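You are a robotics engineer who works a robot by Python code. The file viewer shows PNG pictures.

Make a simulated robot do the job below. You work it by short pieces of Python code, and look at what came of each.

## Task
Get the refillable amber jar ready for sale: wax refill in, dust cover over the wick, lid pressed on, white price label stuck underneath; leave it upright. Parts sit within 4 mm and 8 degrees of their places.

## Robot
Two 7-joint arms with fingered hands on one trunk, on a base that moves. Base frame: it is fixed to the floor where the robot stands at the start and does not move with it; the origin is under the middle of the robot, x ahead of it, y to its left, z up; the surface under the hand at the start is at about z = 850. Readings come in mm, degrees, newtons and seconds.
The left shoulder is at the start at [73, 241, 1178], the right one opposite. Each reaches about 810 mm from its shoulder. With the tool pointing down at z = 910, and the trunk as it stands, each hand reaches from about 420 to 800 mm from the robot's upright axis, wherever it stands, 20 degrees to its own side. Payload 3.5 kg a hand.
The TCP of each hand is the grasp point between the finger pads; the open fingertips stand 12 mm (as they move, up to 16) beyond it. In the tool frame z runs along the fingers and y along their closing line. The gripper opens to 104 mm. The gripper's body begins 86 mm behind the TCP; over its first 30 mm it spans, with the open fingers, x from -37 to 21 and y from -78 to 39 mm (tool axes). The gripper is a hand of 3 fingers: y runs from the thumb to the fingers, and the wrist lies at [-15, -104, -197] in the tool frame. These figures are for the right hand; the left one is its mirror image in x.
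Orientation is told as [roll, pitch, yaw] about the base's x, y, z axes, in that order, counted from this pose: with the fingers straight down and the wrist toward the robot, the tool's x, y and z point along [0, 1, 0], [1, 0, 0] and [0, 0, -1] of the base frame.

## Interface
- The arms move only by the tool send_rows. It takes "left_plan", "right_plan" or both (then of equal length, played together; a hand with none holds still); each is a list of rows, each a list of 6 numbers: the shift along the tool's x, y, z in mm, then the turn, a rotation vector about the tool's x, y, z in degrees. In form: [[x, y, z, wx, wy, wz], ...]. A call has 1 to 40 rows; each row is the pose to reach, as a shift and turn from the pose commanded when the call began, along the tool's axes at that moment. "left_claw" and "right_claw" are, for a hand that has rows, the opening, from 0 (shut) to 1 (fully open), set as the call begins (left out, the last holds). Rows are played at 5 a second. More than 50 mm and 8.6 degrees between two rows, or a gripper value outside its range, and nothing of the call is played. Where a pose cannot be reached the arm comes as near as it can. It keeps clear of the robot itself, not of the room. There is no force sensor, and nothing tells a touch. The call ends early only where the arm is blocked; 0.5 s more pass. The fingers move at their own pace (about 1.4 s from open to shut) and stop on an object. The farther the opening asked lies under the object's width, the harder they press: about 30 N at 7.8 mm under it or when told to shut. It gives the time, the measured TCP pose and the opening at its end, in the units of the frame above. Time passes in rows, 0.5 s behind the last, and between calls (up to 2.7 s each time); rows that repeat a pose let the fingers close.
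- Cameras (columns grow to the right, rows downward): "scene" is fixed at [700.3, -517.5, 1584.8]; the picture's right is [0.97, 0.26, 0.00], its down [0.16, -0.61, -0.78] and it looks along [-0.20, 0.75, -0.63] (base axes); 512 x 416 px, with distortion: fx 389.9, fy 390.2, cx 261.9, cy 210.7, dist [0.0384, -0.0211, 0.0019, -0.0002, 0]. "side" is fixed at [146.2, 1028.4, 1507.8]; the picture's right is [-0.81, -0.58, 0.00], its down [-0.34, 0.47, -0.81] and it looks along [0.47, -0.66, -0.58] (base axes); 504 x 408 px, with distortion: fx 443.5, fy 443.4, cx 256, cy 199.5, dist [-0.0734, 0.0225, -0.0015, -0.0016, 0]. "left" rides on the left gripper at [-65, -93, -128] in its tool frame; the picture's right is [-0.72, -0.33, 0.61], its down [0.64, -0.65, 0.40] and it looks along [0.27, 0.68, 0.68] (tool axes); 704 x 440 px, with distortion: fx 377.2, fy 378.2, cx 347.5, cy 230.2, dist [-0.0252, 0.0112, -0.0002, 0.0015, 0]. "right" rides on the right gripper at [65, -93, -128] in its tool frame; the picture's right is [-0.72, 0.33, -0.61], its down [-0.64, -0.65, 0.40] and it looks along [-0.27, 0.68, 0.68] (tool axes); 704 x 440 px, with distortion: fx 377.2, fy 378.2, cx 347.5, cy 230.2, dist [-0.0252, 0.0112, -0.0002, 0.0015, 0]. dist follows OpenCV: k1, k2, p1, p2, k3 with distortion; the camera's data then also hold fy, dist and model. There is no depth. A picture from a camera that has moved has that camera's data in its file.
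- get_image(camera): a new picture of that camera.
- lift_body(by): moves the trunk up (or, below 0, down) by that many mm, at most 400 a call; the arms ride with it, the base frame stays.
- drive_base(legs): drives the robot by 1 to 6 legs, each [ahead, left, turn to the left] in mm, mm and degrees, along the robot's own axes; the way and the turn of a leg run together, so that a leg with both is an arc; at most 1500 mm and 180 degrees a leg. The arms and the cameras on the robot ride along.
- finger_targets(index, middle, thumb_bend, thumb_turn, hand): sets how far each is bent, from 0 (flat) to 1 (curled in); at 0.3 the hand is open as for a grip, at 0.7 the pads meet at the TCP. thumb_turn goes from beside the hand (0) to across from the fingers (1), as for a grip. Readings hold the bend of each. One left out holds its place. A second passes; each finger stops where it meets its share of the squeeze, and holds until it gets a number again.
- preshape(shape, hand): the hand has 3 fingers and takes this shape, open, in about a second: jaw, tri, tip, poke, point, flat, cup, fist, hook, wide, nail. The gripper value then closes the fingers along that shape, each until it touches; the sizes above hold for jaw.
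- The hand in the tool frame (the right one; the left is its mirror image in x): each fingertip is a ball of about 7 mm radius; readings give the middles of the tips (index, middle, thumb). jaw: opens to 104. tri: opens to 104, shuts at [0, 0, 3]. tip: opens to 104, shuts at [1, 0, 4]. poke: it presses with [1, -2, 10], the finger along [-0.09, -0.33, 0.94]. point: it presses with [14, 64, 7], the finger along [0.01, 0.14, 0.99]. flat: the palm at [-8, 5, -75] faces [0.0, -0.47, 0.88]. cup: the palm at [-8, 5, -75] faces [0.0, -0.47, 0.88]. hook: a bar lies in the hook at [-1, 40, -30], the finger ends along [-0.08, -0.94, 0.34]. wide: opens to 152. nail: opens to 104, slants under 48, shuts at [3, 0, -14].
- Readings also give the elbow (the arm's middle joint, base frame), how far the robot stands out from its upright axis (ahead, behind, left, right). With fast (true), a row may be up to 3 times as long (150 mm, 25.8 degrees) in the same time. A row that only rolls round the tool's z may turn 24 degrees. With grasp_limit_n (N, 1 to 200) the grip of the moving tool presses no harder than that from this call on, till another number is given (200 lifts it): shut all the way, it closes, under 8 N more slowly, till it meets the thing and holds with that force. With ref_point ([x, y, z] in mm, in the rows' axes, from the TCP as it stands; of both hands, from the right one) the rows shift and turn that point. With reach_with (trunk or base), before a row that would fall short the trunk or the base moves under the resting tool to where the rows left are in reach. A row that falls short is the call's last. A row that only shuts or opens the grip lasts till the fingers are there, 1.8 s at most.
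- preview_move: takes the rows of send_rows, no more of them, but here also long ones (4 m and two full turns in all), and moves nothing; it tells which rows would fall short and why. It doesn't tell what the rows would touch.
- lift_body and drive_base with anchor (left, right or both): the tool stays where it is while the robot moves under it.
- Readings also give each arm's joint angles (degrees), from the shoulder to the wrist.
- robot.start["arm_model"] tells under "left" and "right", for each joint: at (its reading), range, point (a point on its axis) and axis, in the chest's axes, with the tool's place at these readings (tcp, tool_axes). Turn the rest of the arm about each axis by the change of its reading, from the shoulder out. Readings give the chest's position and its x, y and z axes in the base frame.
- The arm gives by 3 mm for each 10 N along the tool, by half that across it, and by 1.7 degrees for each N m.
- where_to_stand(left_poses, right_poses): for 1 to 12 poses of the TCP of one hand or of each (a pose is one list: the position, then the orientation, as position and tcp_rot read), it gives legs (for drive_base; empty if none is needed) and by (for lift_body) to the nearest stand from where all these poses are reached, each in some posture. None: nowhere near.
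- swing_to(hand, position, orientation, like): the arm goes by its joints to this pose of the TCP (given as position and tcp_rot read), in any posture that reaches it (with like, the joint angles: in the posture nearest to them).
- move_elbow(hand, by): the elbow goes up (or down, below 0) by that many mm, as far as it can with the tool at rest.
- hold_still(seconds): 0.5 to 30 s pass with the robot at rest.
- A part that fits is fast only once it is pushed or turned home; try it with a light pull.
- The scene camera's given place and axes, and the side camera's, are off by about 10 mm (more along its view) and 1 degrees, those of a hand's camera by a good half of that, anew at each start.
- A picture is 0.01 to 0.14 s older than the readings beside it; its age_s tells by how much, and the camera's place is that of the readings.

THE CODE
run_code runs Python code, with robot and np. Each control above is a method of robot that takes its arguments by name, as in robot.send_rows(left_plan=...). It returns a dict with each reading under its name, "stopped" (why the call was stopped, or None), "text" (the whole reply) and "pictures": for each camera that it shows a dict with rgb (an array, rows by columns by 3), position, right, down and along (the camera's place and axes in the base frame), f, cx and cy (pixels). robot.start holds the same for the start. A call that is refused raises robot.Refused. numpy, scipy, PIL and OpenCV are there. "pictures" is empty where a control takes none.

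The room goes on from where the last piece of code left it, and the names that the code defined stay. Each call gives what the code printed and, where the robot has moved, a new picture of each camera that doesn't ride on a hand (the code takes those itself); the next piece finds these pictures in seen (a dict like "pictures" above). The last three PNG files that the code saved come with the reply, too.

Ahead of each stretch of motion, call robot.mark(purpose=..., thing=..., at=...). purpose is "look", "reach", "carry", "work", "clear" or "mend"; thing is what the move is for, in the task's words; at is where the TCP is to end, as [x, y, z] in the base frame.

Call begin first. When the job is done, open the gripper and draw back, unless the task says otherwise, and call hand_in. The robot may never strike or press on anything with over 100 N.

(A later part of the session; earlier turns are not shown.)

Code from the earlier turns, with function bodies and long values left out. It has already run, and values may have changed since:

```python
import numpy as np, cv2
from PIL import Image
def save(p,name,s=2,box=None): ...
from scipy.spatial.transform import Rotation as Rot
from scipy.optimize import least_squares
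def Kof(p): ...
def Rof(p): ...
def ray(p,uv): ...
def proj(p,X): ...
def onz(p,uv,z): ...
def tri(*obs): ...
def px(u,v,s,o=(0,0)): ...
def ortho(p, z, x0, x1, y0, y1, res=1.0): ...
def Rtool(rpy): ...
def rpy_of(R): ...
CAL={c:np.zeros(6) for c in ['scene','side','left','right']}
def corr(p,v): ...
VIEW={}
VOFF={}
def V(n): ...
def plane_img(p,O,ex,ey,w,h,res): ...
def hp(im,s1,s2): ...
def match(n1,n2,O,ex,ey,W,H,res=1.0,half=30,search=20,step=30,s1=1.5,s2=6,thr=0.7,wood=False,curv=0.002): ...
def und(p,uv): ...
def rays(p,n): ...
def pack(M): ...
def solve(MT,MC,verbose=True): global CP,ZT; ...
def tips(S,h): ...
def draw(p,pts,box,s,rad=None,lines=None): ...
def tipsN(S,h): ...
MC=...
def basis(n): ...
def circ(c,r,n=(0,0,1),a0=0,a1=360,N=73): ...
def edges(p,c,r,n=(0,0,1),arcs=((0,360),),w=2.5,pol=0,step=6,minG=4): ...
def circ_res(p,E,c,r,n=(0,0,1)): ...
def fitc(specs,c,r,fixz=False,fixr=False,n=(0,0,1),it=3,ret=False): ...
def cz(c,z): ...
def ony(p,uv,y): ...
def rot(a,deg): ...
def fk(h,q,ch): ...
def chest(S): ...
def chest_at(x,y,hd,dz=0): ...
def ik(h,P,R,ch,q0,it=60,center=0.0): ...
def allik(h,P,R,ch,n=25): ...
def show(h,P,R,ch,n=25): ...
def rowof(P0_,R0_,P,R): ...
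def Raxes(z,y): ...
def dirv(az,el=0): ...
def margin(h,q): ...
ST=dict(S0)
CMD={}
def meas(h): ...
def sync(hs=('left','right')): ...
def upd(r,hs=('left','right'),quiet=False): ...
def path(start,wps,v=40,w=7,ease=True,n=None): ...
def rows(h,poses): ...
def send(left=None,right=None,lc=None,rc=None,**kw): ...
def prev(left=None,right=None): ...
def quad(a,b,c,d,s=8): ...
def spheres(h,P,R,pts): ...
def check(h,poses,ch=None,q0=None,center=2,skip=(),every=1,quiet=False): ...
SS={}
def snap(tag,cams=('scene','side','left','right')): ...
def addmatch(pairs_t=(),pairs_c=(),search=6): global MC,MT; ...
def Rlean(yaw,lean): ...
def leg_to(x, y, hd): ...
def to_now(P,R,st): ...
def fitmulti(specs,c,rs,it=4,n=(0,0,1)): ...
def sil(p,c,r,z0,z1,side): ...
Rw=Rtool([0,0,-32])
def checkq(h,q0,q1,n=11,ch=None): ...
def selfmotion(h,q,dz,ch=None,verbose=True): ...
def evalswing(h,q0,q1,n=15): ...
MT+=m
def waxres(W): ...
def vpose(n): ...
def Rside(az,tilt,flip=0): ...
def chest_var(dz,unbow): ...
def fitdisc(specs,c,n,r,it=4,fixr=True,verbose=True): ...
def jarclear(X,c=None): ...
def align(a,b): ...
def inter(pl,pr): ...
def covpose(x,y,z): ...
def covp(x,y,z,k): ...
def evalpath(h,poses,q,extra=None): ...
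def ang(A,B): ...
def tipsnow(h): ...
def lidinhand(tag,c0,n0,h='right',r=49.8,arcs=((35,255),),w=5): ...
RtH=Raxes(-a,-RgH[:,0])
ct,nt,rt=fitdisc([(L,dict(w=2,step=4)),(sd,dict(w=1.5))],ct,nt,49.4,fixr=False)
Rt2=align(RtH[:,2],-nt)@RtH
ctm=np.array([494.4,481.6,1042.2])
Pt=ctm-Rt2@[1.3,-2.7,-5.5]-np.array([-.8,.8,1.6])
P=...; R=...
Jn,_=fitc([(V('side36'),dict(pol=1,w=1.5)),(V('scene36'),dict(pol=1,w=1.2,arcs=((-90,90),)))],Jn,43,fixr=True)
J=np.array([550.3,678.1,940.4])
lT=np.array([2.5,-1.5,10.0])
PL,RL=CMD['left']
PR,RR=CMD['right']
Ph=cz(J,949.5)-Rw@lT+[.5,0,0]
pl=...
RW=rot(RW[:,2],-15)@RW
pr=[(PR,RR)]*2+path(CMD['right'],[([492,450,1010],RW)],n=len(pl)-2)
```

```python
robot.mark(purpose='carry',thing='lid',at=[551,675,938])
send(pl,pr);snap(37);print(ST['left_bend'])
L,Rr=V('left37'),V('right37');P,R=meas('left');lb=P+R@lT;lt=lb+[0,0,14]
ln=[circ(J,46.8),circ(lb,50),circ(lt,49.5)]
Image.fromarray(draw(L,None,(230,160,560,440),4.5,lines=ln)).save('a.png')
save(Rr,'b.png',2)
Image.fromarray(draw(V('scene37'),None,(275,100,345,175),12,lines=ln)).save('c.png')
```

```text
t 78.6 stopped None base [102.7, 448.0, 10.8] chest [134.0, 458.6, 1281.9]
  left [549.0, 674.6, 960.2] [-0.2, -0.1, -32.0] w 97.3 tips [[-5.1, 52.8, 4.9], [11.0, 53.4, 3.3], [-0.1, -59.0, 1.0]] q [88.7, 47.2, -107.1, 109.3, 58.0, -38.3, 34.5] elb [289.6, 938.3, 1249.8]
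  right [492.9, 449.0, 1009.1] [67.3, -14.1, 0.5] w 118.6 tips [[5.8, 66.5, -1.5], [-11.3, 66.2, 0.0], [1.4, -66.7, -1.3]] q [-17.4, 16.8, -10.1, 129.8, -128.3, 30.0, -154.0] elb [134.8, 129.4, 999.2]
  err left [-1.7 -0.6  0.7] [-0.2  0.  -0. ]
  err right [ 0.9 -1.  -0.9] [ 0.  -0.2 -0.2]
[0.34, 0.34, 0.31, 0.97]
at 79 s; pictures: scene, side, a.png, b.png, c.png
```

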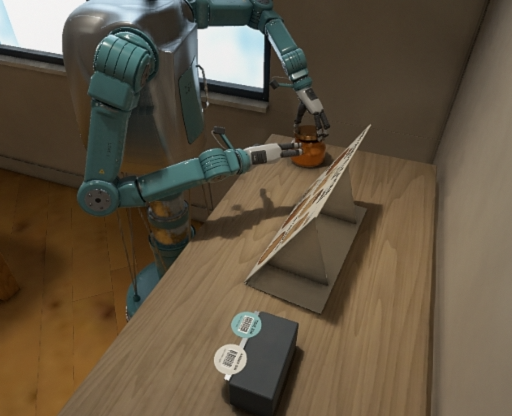

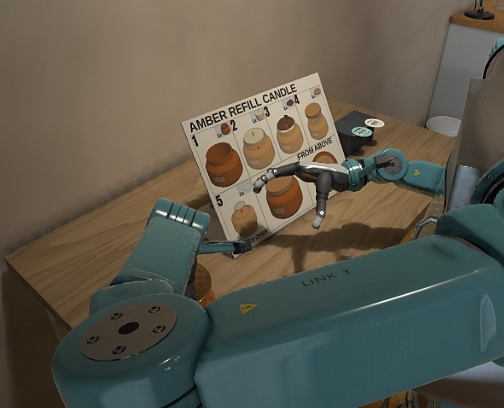

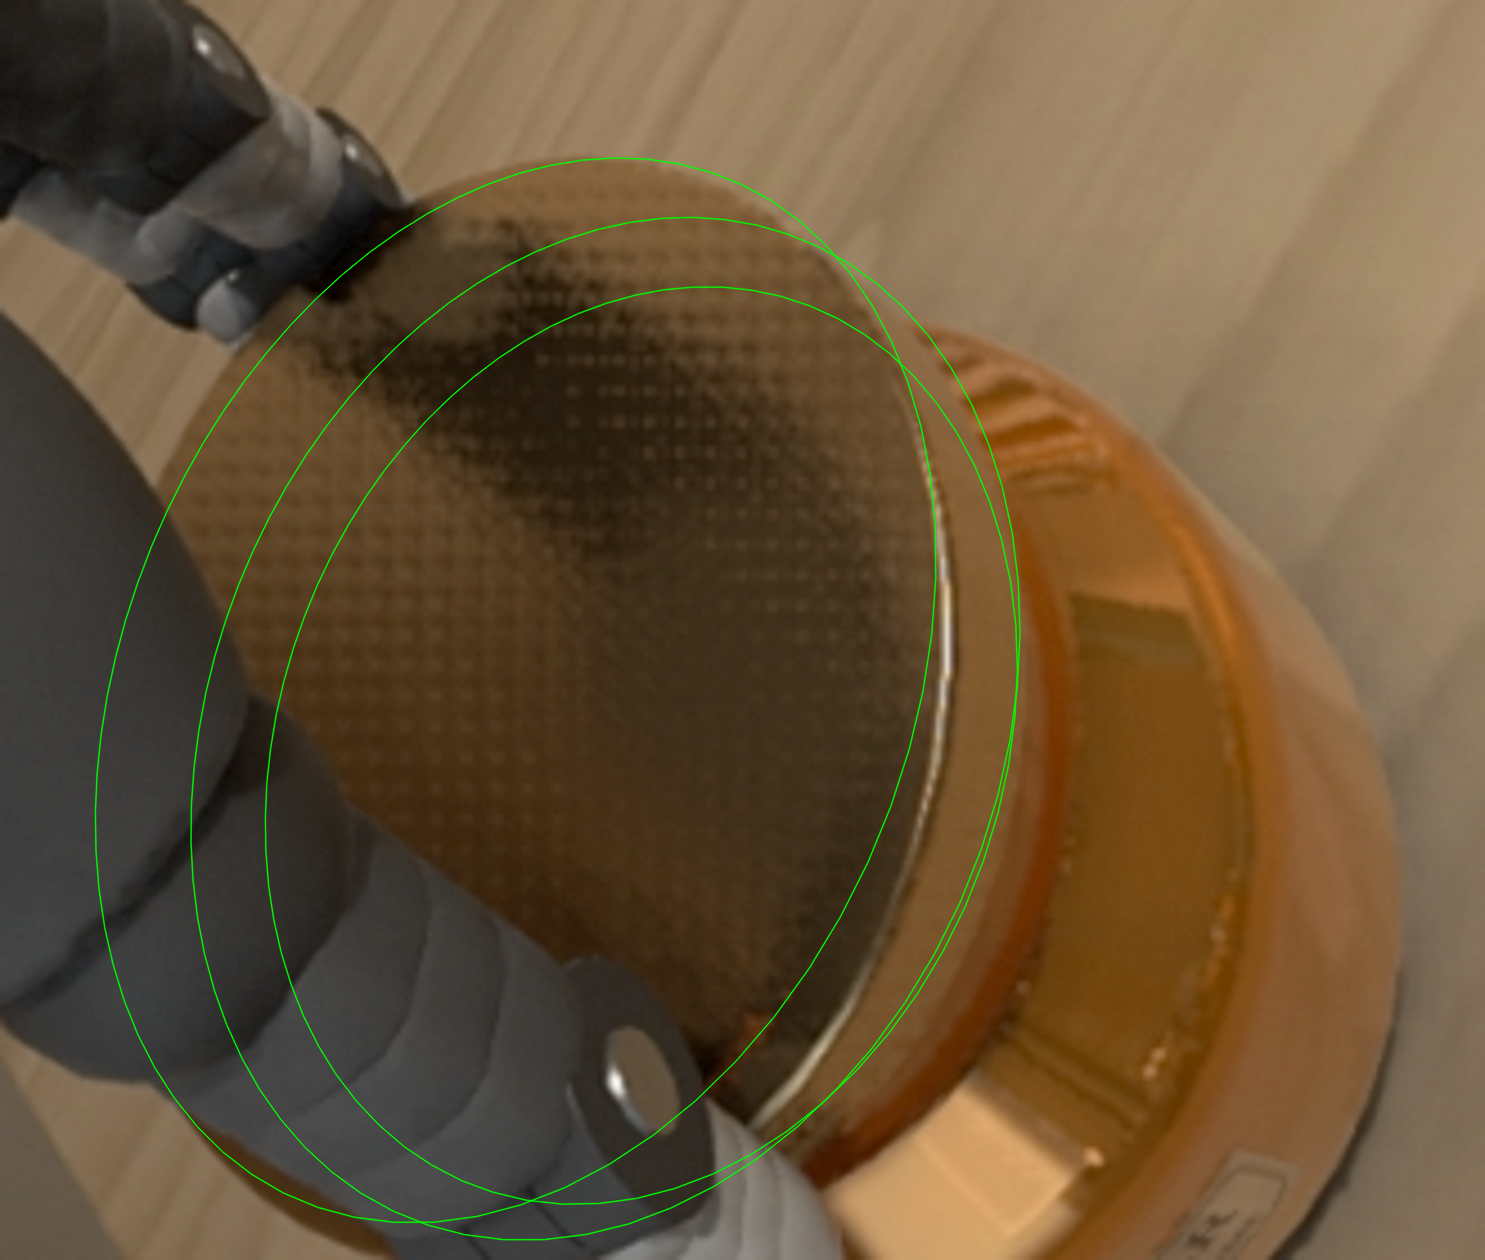

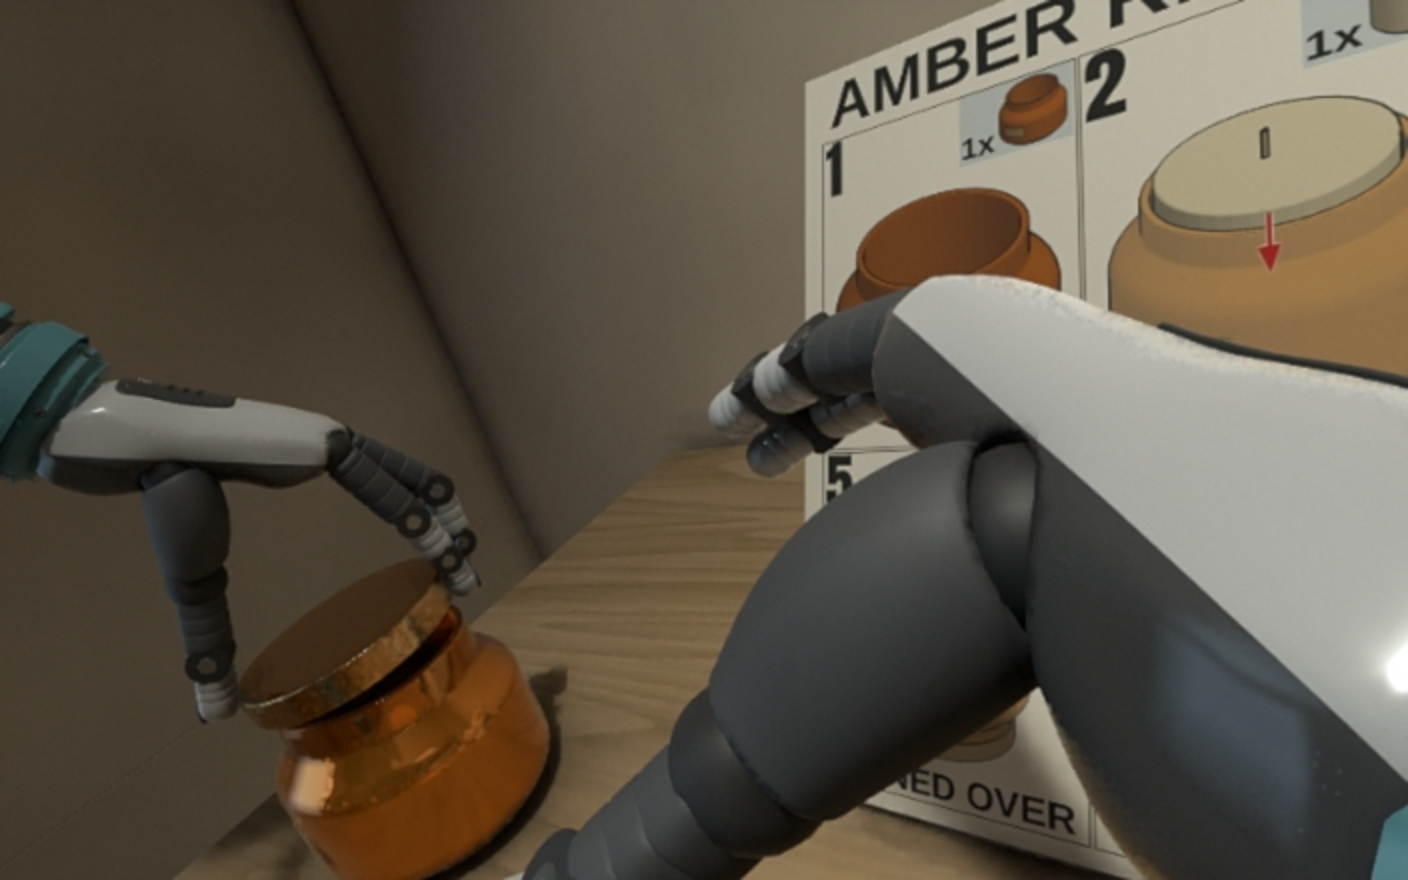

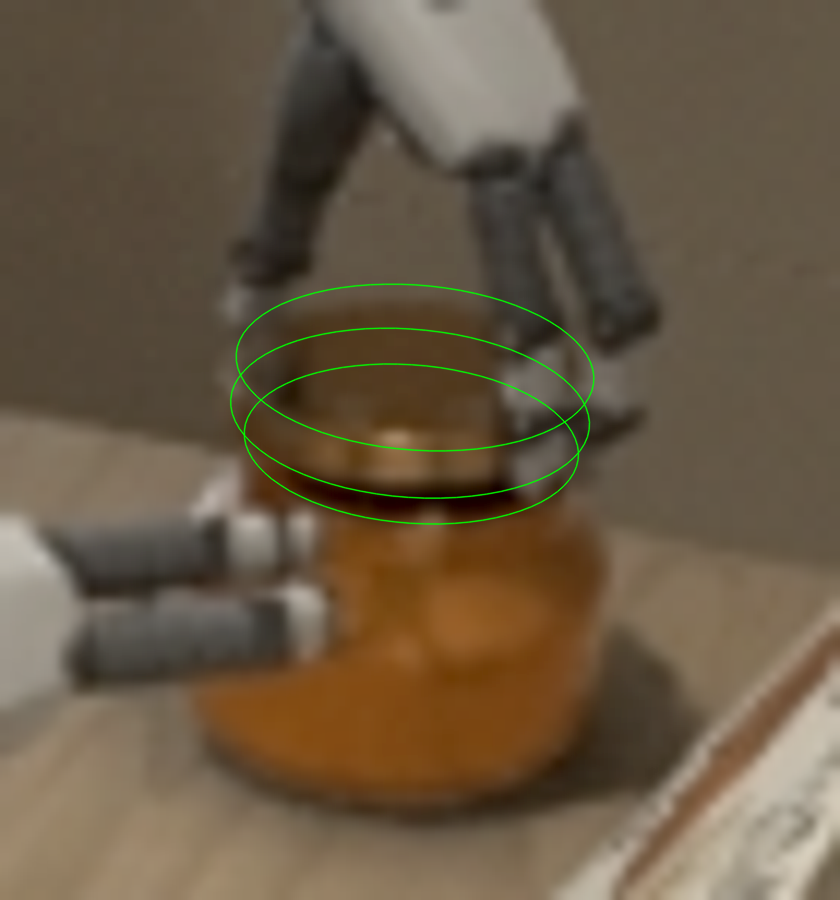

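```python
addmatch([('side0','left37'),('left8','left37'),('left12','left37'),('left8','right37'),('side0','right37')],[('left6','right37'),('left33','right37')]);solve(MT,MC,False)
print(VOFF.get('left37'),VOFF.get('right37'),vpose('left37')[0]-CMD['left'][0])
L,Rr=V('left37'),V('right37')
def fitlid(specs,c,n,it=4,h=14.,r=49.8):
    # specs: (view, depth below top, kwargs)
    c=np.array(c,float);n=np.array(n,float)
    for k in range(it):
        Es=[(p,d,edges(p,c-d*n,r,n,**kw)) for p,d,kw in specs];Es=[e for e in Es if len(e[2])];u,v=basis(n)
        def f(x):
            m=n+(x[3]*u+x[4]*v)/57.3;m=m/np.linalg.norm(m);return np.concatenate([circ_res(p,E,x[:3]-d*m,r,m) for p,d,E in Es])
        s=least_squares(f,np.r_[c,0,0],loss='cauchy',f_scale=.5);c=s.x[:3];n=n+(s.x[3]*u+s.x[4]*v)/57.3;n/=np.linalg.norm(n)
    print('top',np.round(c,2).tolist(),'tilt',np.round(n[:2]*57.3,2).tolist(),'bottom',np.round(c-h*n,2).tolist(),[len(e[2]) for e in Es],'med %.2f'%np.median(np.abs(s.fun)));return c,n
n0=rot(dirv(58),-4)@[0,0,1.]
lc_,ln_=fitlid([(L,0,dict(arcs=((-100,30),),w=5,step=4)),(L,0,dict(arcs=((170,250),),w=5,step=4)),(Rr,0,dict(arcs=((-10,150),),w=4,step=4)),(Rr,14,dict(arcs=((170,330),),w=4,step=4))],lt+[-1,0,-2.5],n0)
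Jr,_=fitc([(Rr,dict(arcs=((225,320),),pol=1,w=2.5))],J,43,fixz=True,fixr=True)
ln=[circ(J,46.8),circ(lc_,49.8,ln_),circ(lc_-14*ln_,49.8,ln_)]
Image.fromarray(draw(L,None,(230,160,560,440),4,lines=ln+[circ(cz(J,926),46.8),sil(L,J,60,868,902,1),sil(L,J,60,868,902,-1)])).save('a.png')
Image.fromarray(draw(Rr,None,(85,255,295,440),7,lines=ln+[sil(Rr,J,46.8,926,940,1),sil(Rr,J,46.8,926,940,-1),sil(Rr,J,60,868,902,1),sil(Rr,J,60,868,902,-1)])).save('b.png')
```

```text
card left6 right37 4 [0.6 1.  0.6]
card left33 right37 14 [0.7 0.5 1. ]
table side0 left37 51 [1.7 2.  0. ]
table left8 left37 40 [1.7 1.7 0. ]
table left12 left37 85 [1.7 1.7 0. ]
table left8 right37 29 [1.4 2.6 0. ]
table side0 right37 48 [1.6 2.7 0. ]
[0.8 0.  0.2 0.2 0.1 0.1] [ 0.2  0.9 -0.1  0.   0.1  0. ] [-2.  -1.5  0.1]
top [547.67, 678.37, 963.23] tilt [-4.32, 4.52] bottom [548.73, 677.27, 949.32] [25, 20, 39, 40] med 0.15
c [552.9 675.1 940.4] r 43.00 n [15] med 0.13
at 79 s; pictures: a.png, b.png
```

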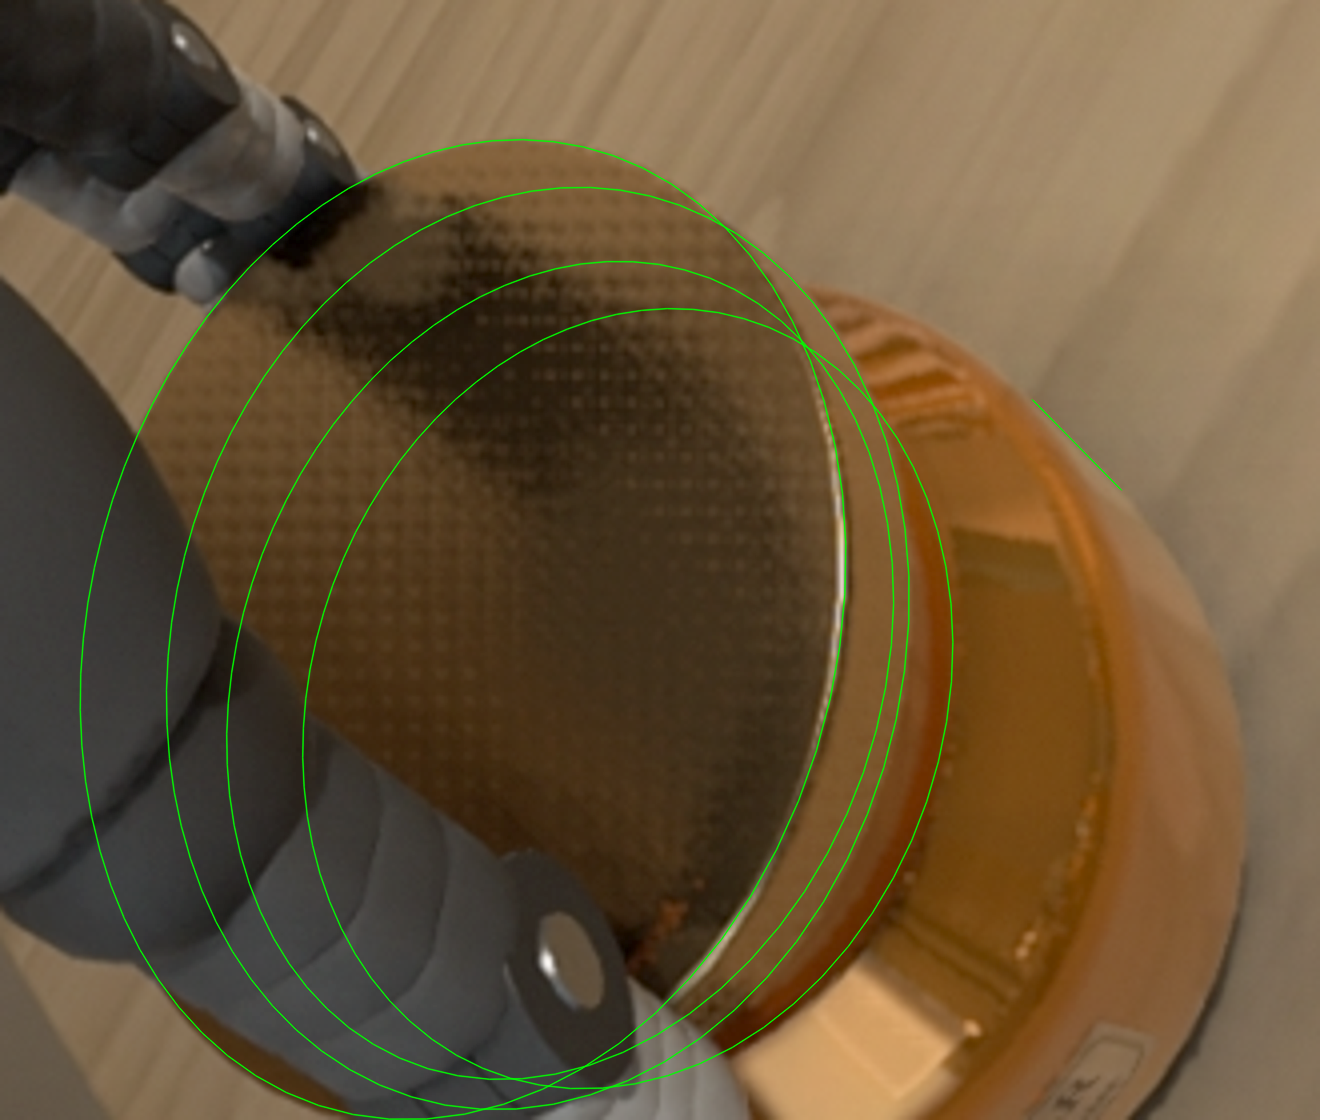

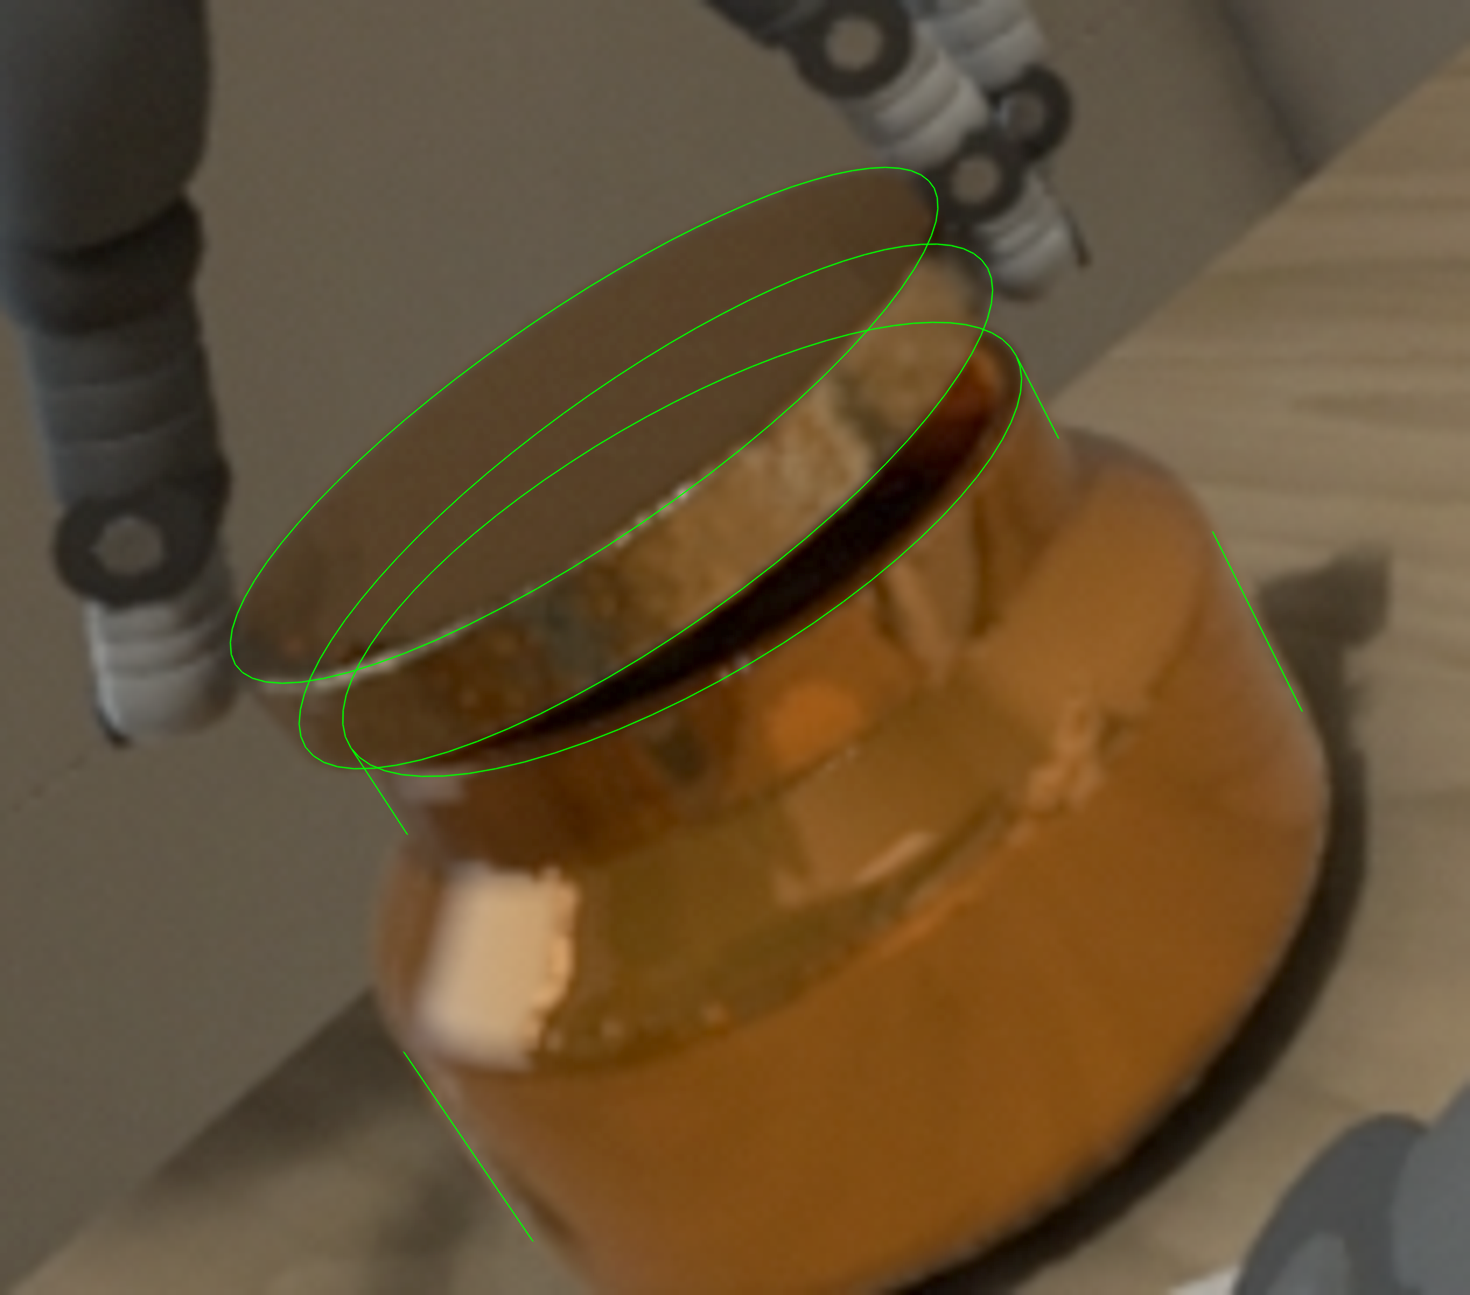

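```python
Pc,Rcm=CMD['left'];b0=lc_-14*ln_;bT=Rcm.T@(b0-Pc)
nn=ln_+np.array([-.4,.4,0])/57.3;R1=align(nn,[0,0,1])@Rcm
def lp(x,y,z): return (np.array([x,y,z])-R1@bT,R1)
send(left=[lp(550.5,677.9,946),lp(550.5,677.9,943),lp(550.5,677.9,939),lp(550.5,677.9,935),lp(550.5,677.9,932)]);snap(38);print(ST['left_bend'])
L,Rr=V('left38'),V('right38')
SP=lambda L,Rr,w=4:[(L,0,dict(arcs=((-100,30),),w=w,step=4)),(L,0,dict(arcs=((170,250),),w=w,step=4)),(Rr,0,dict(arcs=((-10,150),),w=w,step=4)),(Rr,14,dict(arcs=((170,330),),w=w,step=4))]
lc_,ln_=fitlid(SP(L,Rr,5),[550.5,678,946],[0,0,1.])
ln=[circ(lc_,49.8,ln_),circ(lc_-14*ln_,49.8,ln_)]
Image.fromarray(draw(L,None,(230,160,560,440),3.5,lines=ln)).save('a.png')
Image.fromarray(np.hstack([draw(Rr,None,(85,255,295,440),4.4),draw(Rr,None,(85,255,295,440),4.4,lines=ln+[sil(Rr,J,60,868,902,1),sil(Rr,J,60,868,902,-1)])])).save('b.png')
```

```text
t 79.8 stopped None base [102.7, 448.0, 10.8] chest [134.0, 458.8, 1281.9]
  left [552.5, 675.7, 942.0] [1.4, 6.6, -32.0] w 96.8 tips [[-6.0, 52.2, 4.0], [12.1, 52.7, 4.1], [-0.1, -59.0, 1.0]] q [89.4, 41.8, -108.5, 104.1, 63.1, -43.1, 31.4] elb [311.2, 918.7, 1251.2]
  err left [-0.8  0.7  0.2] [-0.2  0.1 -0.1]
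[0.35, 0.34, 0.31, 0.97]
top [551.92, 679.29, 947.2] tilt [0.4, -0.85] bottom [551.83, 679.5, 933.2] [24, 20, 38, 36] med 0.37
at 80 s; pictures: scene, side, a.png, b.png
```

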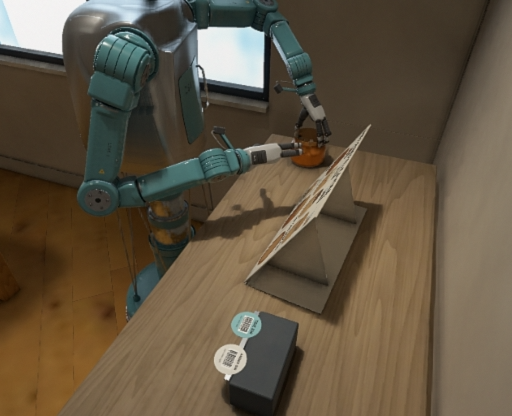

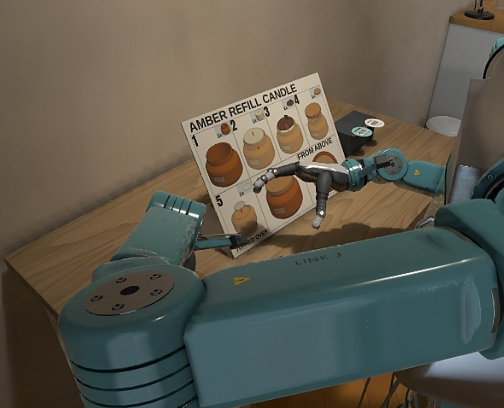

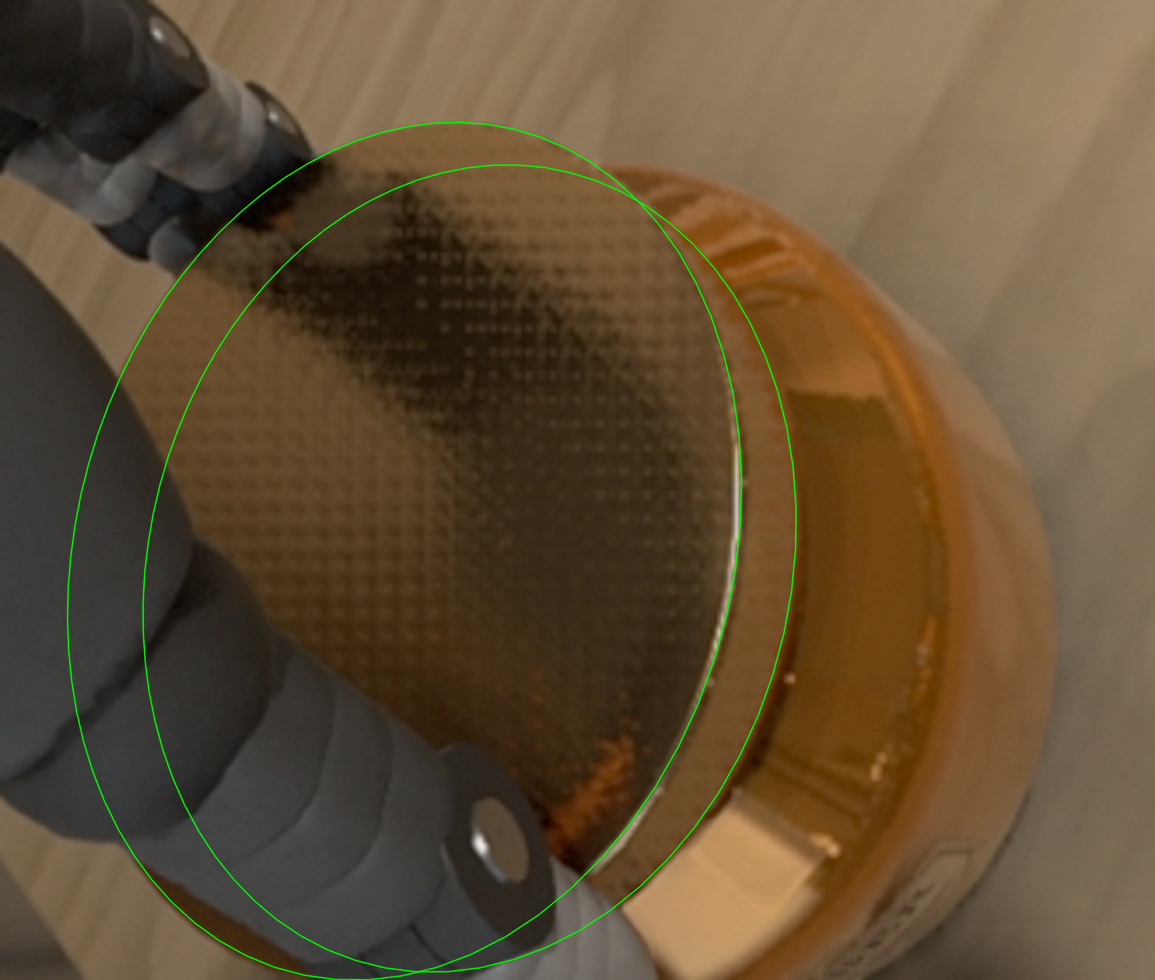

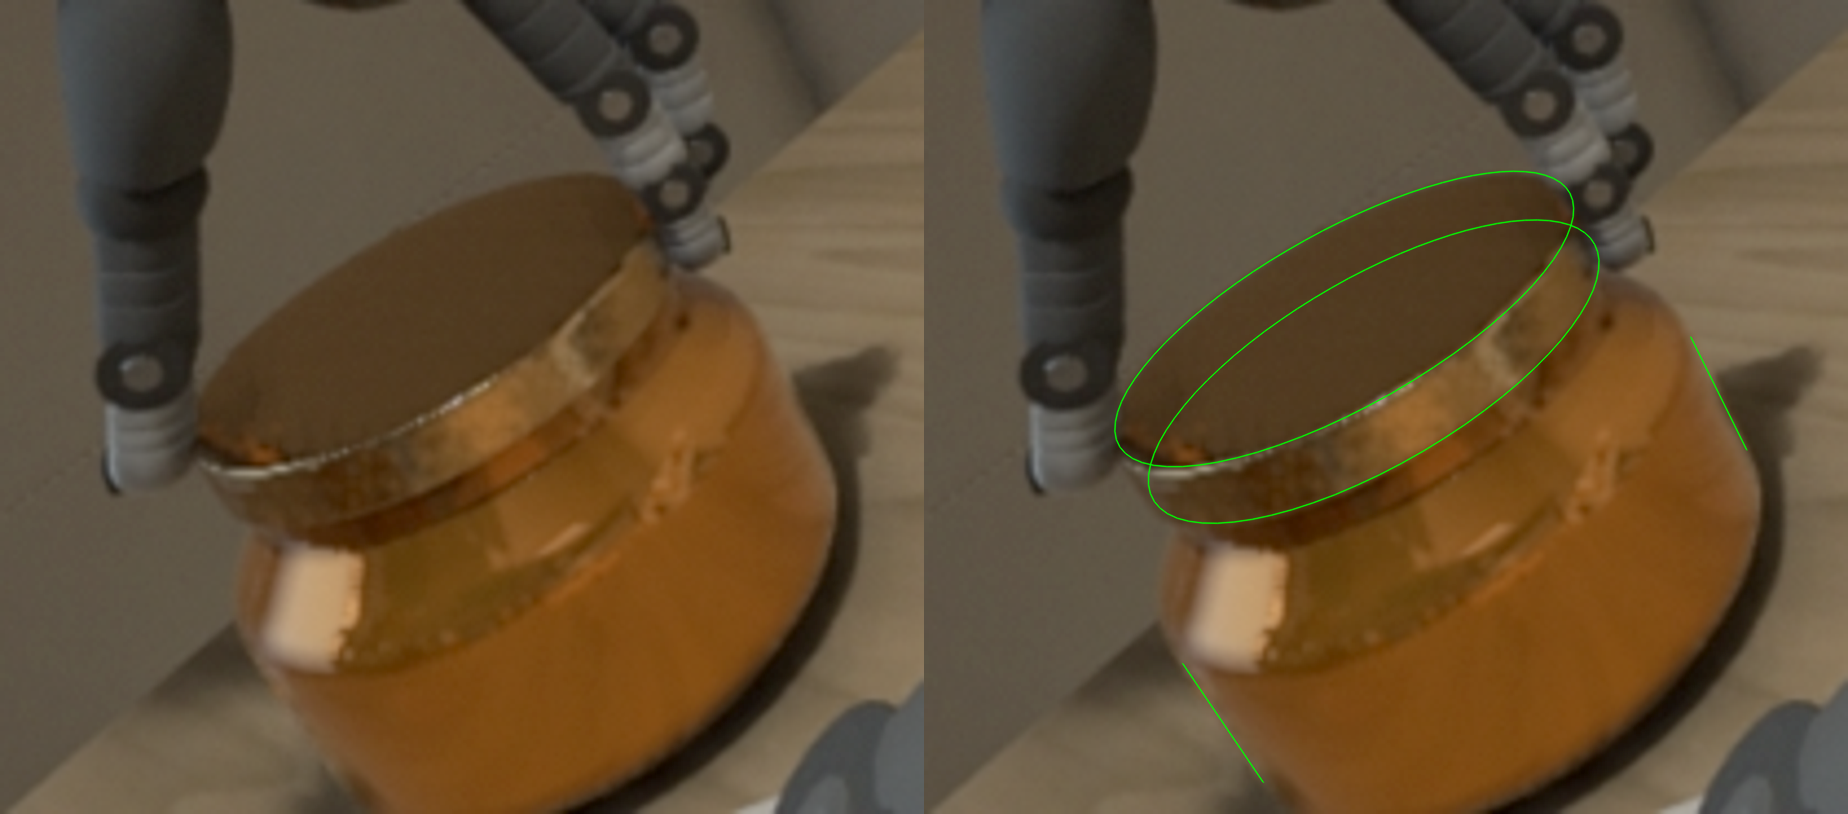

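```python
send(left=[lp(550.5,677.9,929.5),lp(550.5,677.9,927.5)]);snap(39,['left','right'])
fitlid(SP(V('left39'),V('right39'),4),[551,678.5,943.5],[0,0,1.])
P,R=CMD['left']
send(left=[(P,R)]*2+path(CMD['left'],[(P+[0,0,12],R),(cz(J,966)+[1.5,1,0],Rw)],v=12),lc=0.75)
robot.mark(purpose='work',thing='lid',at=[551,678,950])
send(left=[CMD['left']],lc=0,grasp_limit_n=200);snap(40);print(ST['left_bend'])
addmatch([('left12','left40'),('side0','left40'),('right37','right40')]);solve(MT,MC,False)
L,Rr=V('left40'),V('right40')
SP2=lambda L,Rr,w=4:[(L,0,dict(arcs=((-100,-20),),w=w,step=4)),(L,0,dict(arcs=((150,250),),w=w,step=4)),(Rr,0,dict(arcs=((-10,150),),w=w,step=4)),(Rr,14,dict(arcs=((170,330),),w=w,step=4))]
lc_,ln_=fitlid(SP2(L,Rr,5),[551,678.5,943.5],[0,0,1.])
ln=[circ(lc_,49.8,ln_),circ(lc_-14*ln_,49.8,ln_)]
Image.fromarray(draw(L,None,(230,160,560,440),3.5,lines=ln)).save('a.png')
Image.fromarray(np.hstack([draw(V('right39'),None,(85,235,295,440),4.4),draw(Rr,None,(85,235,295,440),4.4)])).save('b.png')
```

```text
t 80.5 stopped None base [102.7, 448.0, 10.8] chest [133.0, 456.2, 1284.4]
  left [553.5, 673.8, 938.8] [1.4, 6.5, -32.0] w 96.8 tips [[-6.0, 52.2, 4.0], [12.1, 52.7, 4.1], [-0.1, -59.0, 1.0]] q [89.3, 41.2, -109.6, 103.4, 62.5, -41.9, 32.0] elb [315.0, 919.3, 1250.1]
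  err left [ 0.2 -1.2  1.5] [-0.3  0.1 -0.1]
top [551.41, 678.43, 944.08] tilt [1.0, -0.11] bottom [551.17, 678.46, 930.08] [23, 20, 38, 36] med 0.32
t 83.4 stopped None base [102.7, 448.0, 10.8] chest [133.3, 456.0, 1284.3]
  left [549.9, 678.5, 966.9] [0.1, 0.1, -32.0] w 112.2 tips [[-5.9, 60.6, 1.7], [10.9, 64.5, 1.1], [-0.6, -65.2, -1.1]] q [89.7, 47.7, -107.2, 109.3, 59.7, -38.4, 33.1] elb [287.0, 940.7, 1255.5]
  err left [-1.9 -0.6  0.9] [ 0.1  0.  -0. ]
t 88.9 stopped None base [102.7, 448.0, 10.8] chest [133.1, 456.1, 1284.4]
  left [549.9, 679.0, 967.3] [0.0, 0.0, -31.9] w 24.1 tips [[-4.9, 44.5, 6.8], [9.4, 2.6, 2.7], [-1.4, 0.0, 1.1]] q [89.7, 47.7, -107.2, 109.3, 59.8, -38.5, 33.1] elb [287.0, 940.7, 1255.5]
  err left [-1.9 -0.1  1.3] [-0.  -0.   0.1]
[0.38, 0.71, 0.77, 1.0]
table left12 left40 113 [ 0.8 -0.1  0. ]
table side0 left40 51 [ 0.8 -0.3  0. ]
table right37 right40 123 [1.3 1.8 0. ]
top [549.86, 678.67, 943.73] tilt [0.4, -0.01] bottom [549.77, 678.67, 929.73] [20, 25, 40, 34] med 0.27
at 91 s; pictures: scene, side, a.png, b.png
```

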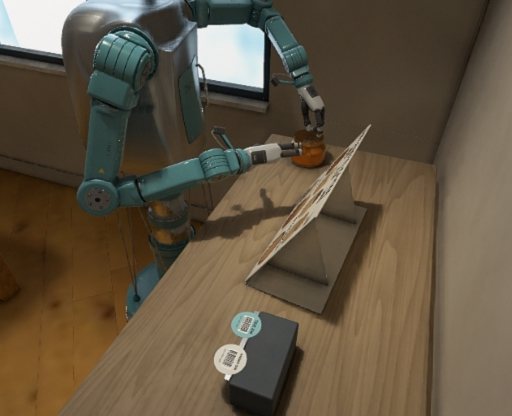

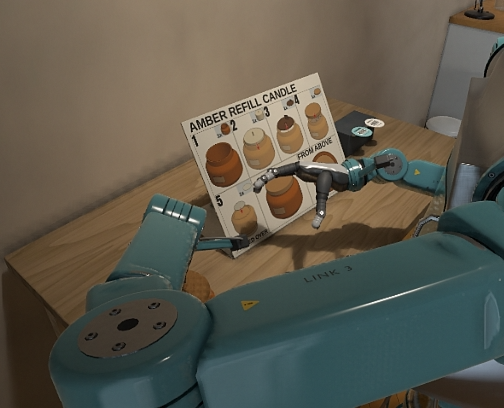

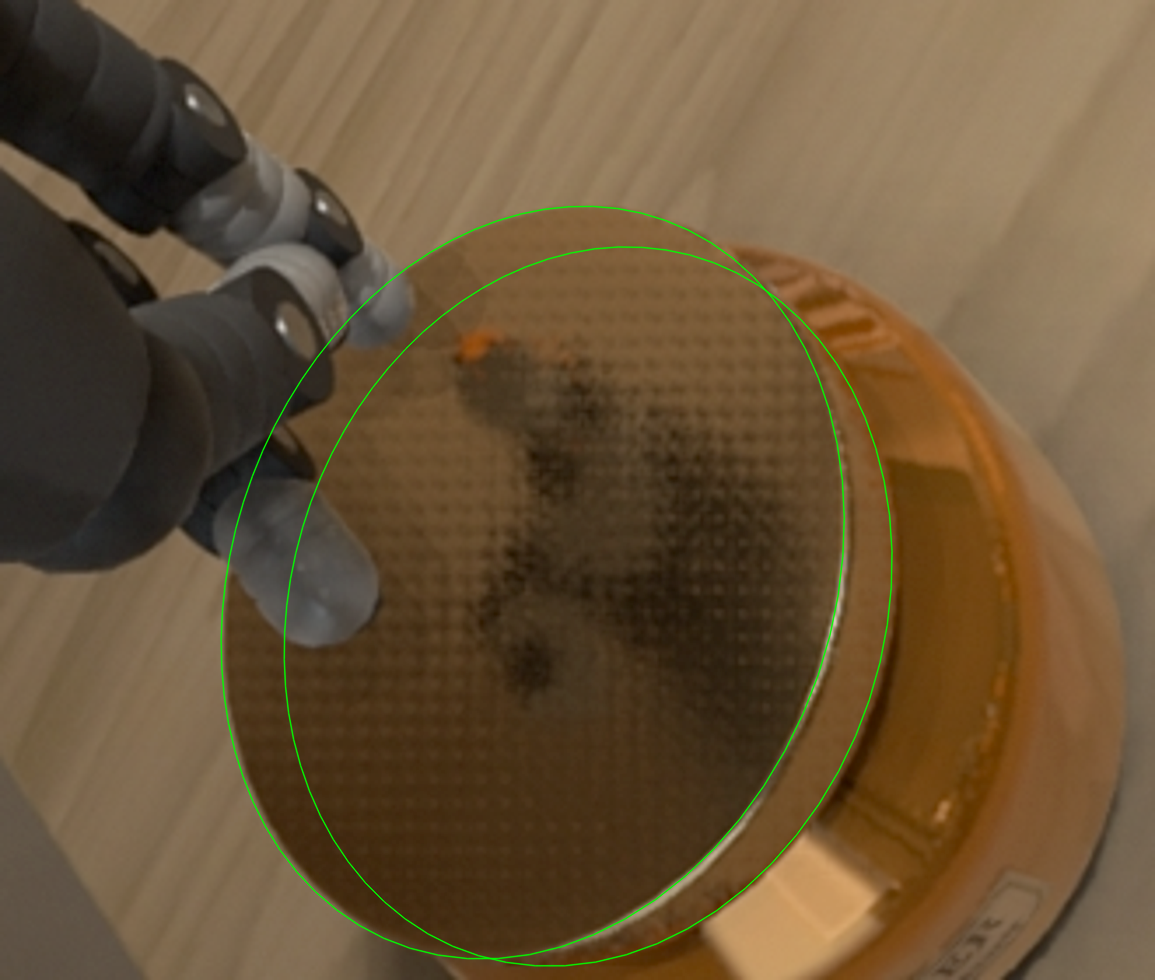

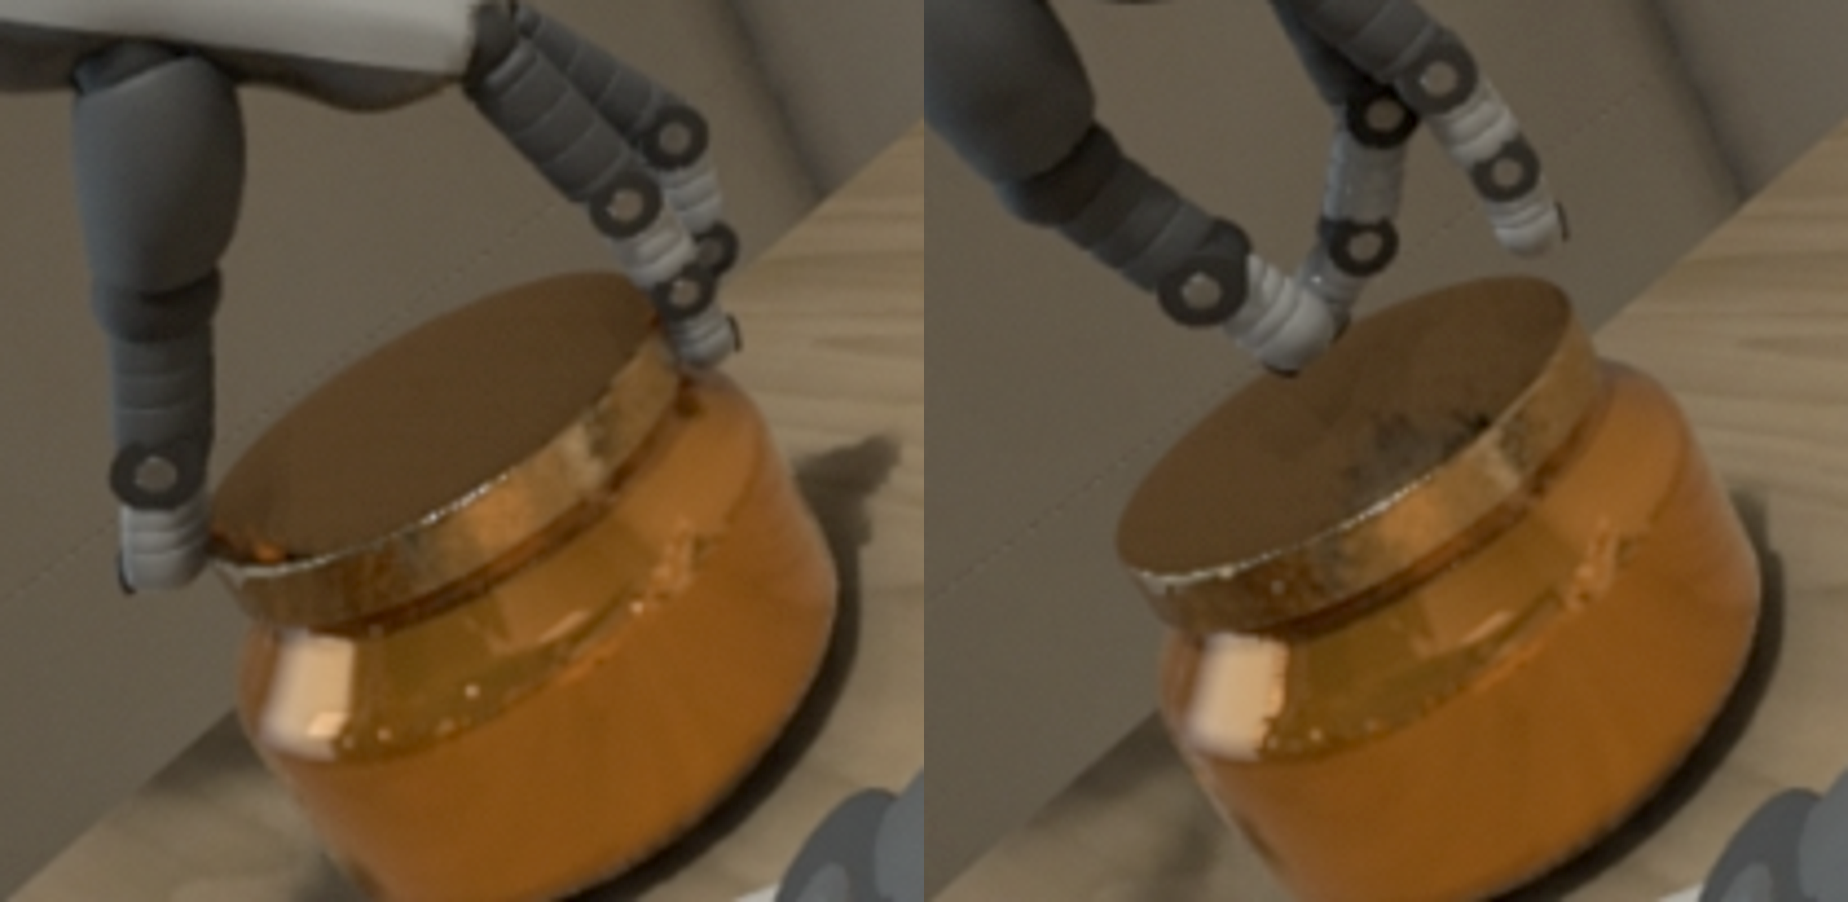

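```python
print(tipsnow('left'));snap(41,['right','left'])
Image.fromarray(np.hstack([draw(V('right40'),None,(60,170,295,400),3.8),draw(V('right41'),None,(60,170,295,400),3.8)])).save('b.png')
```

```text
[[-7.1 24.7  2. ]
 [10.5  1.9  2. ]
 [-1.1 -7.3  1. ]]
at 92 s; pictures: scene, side, b.png
```

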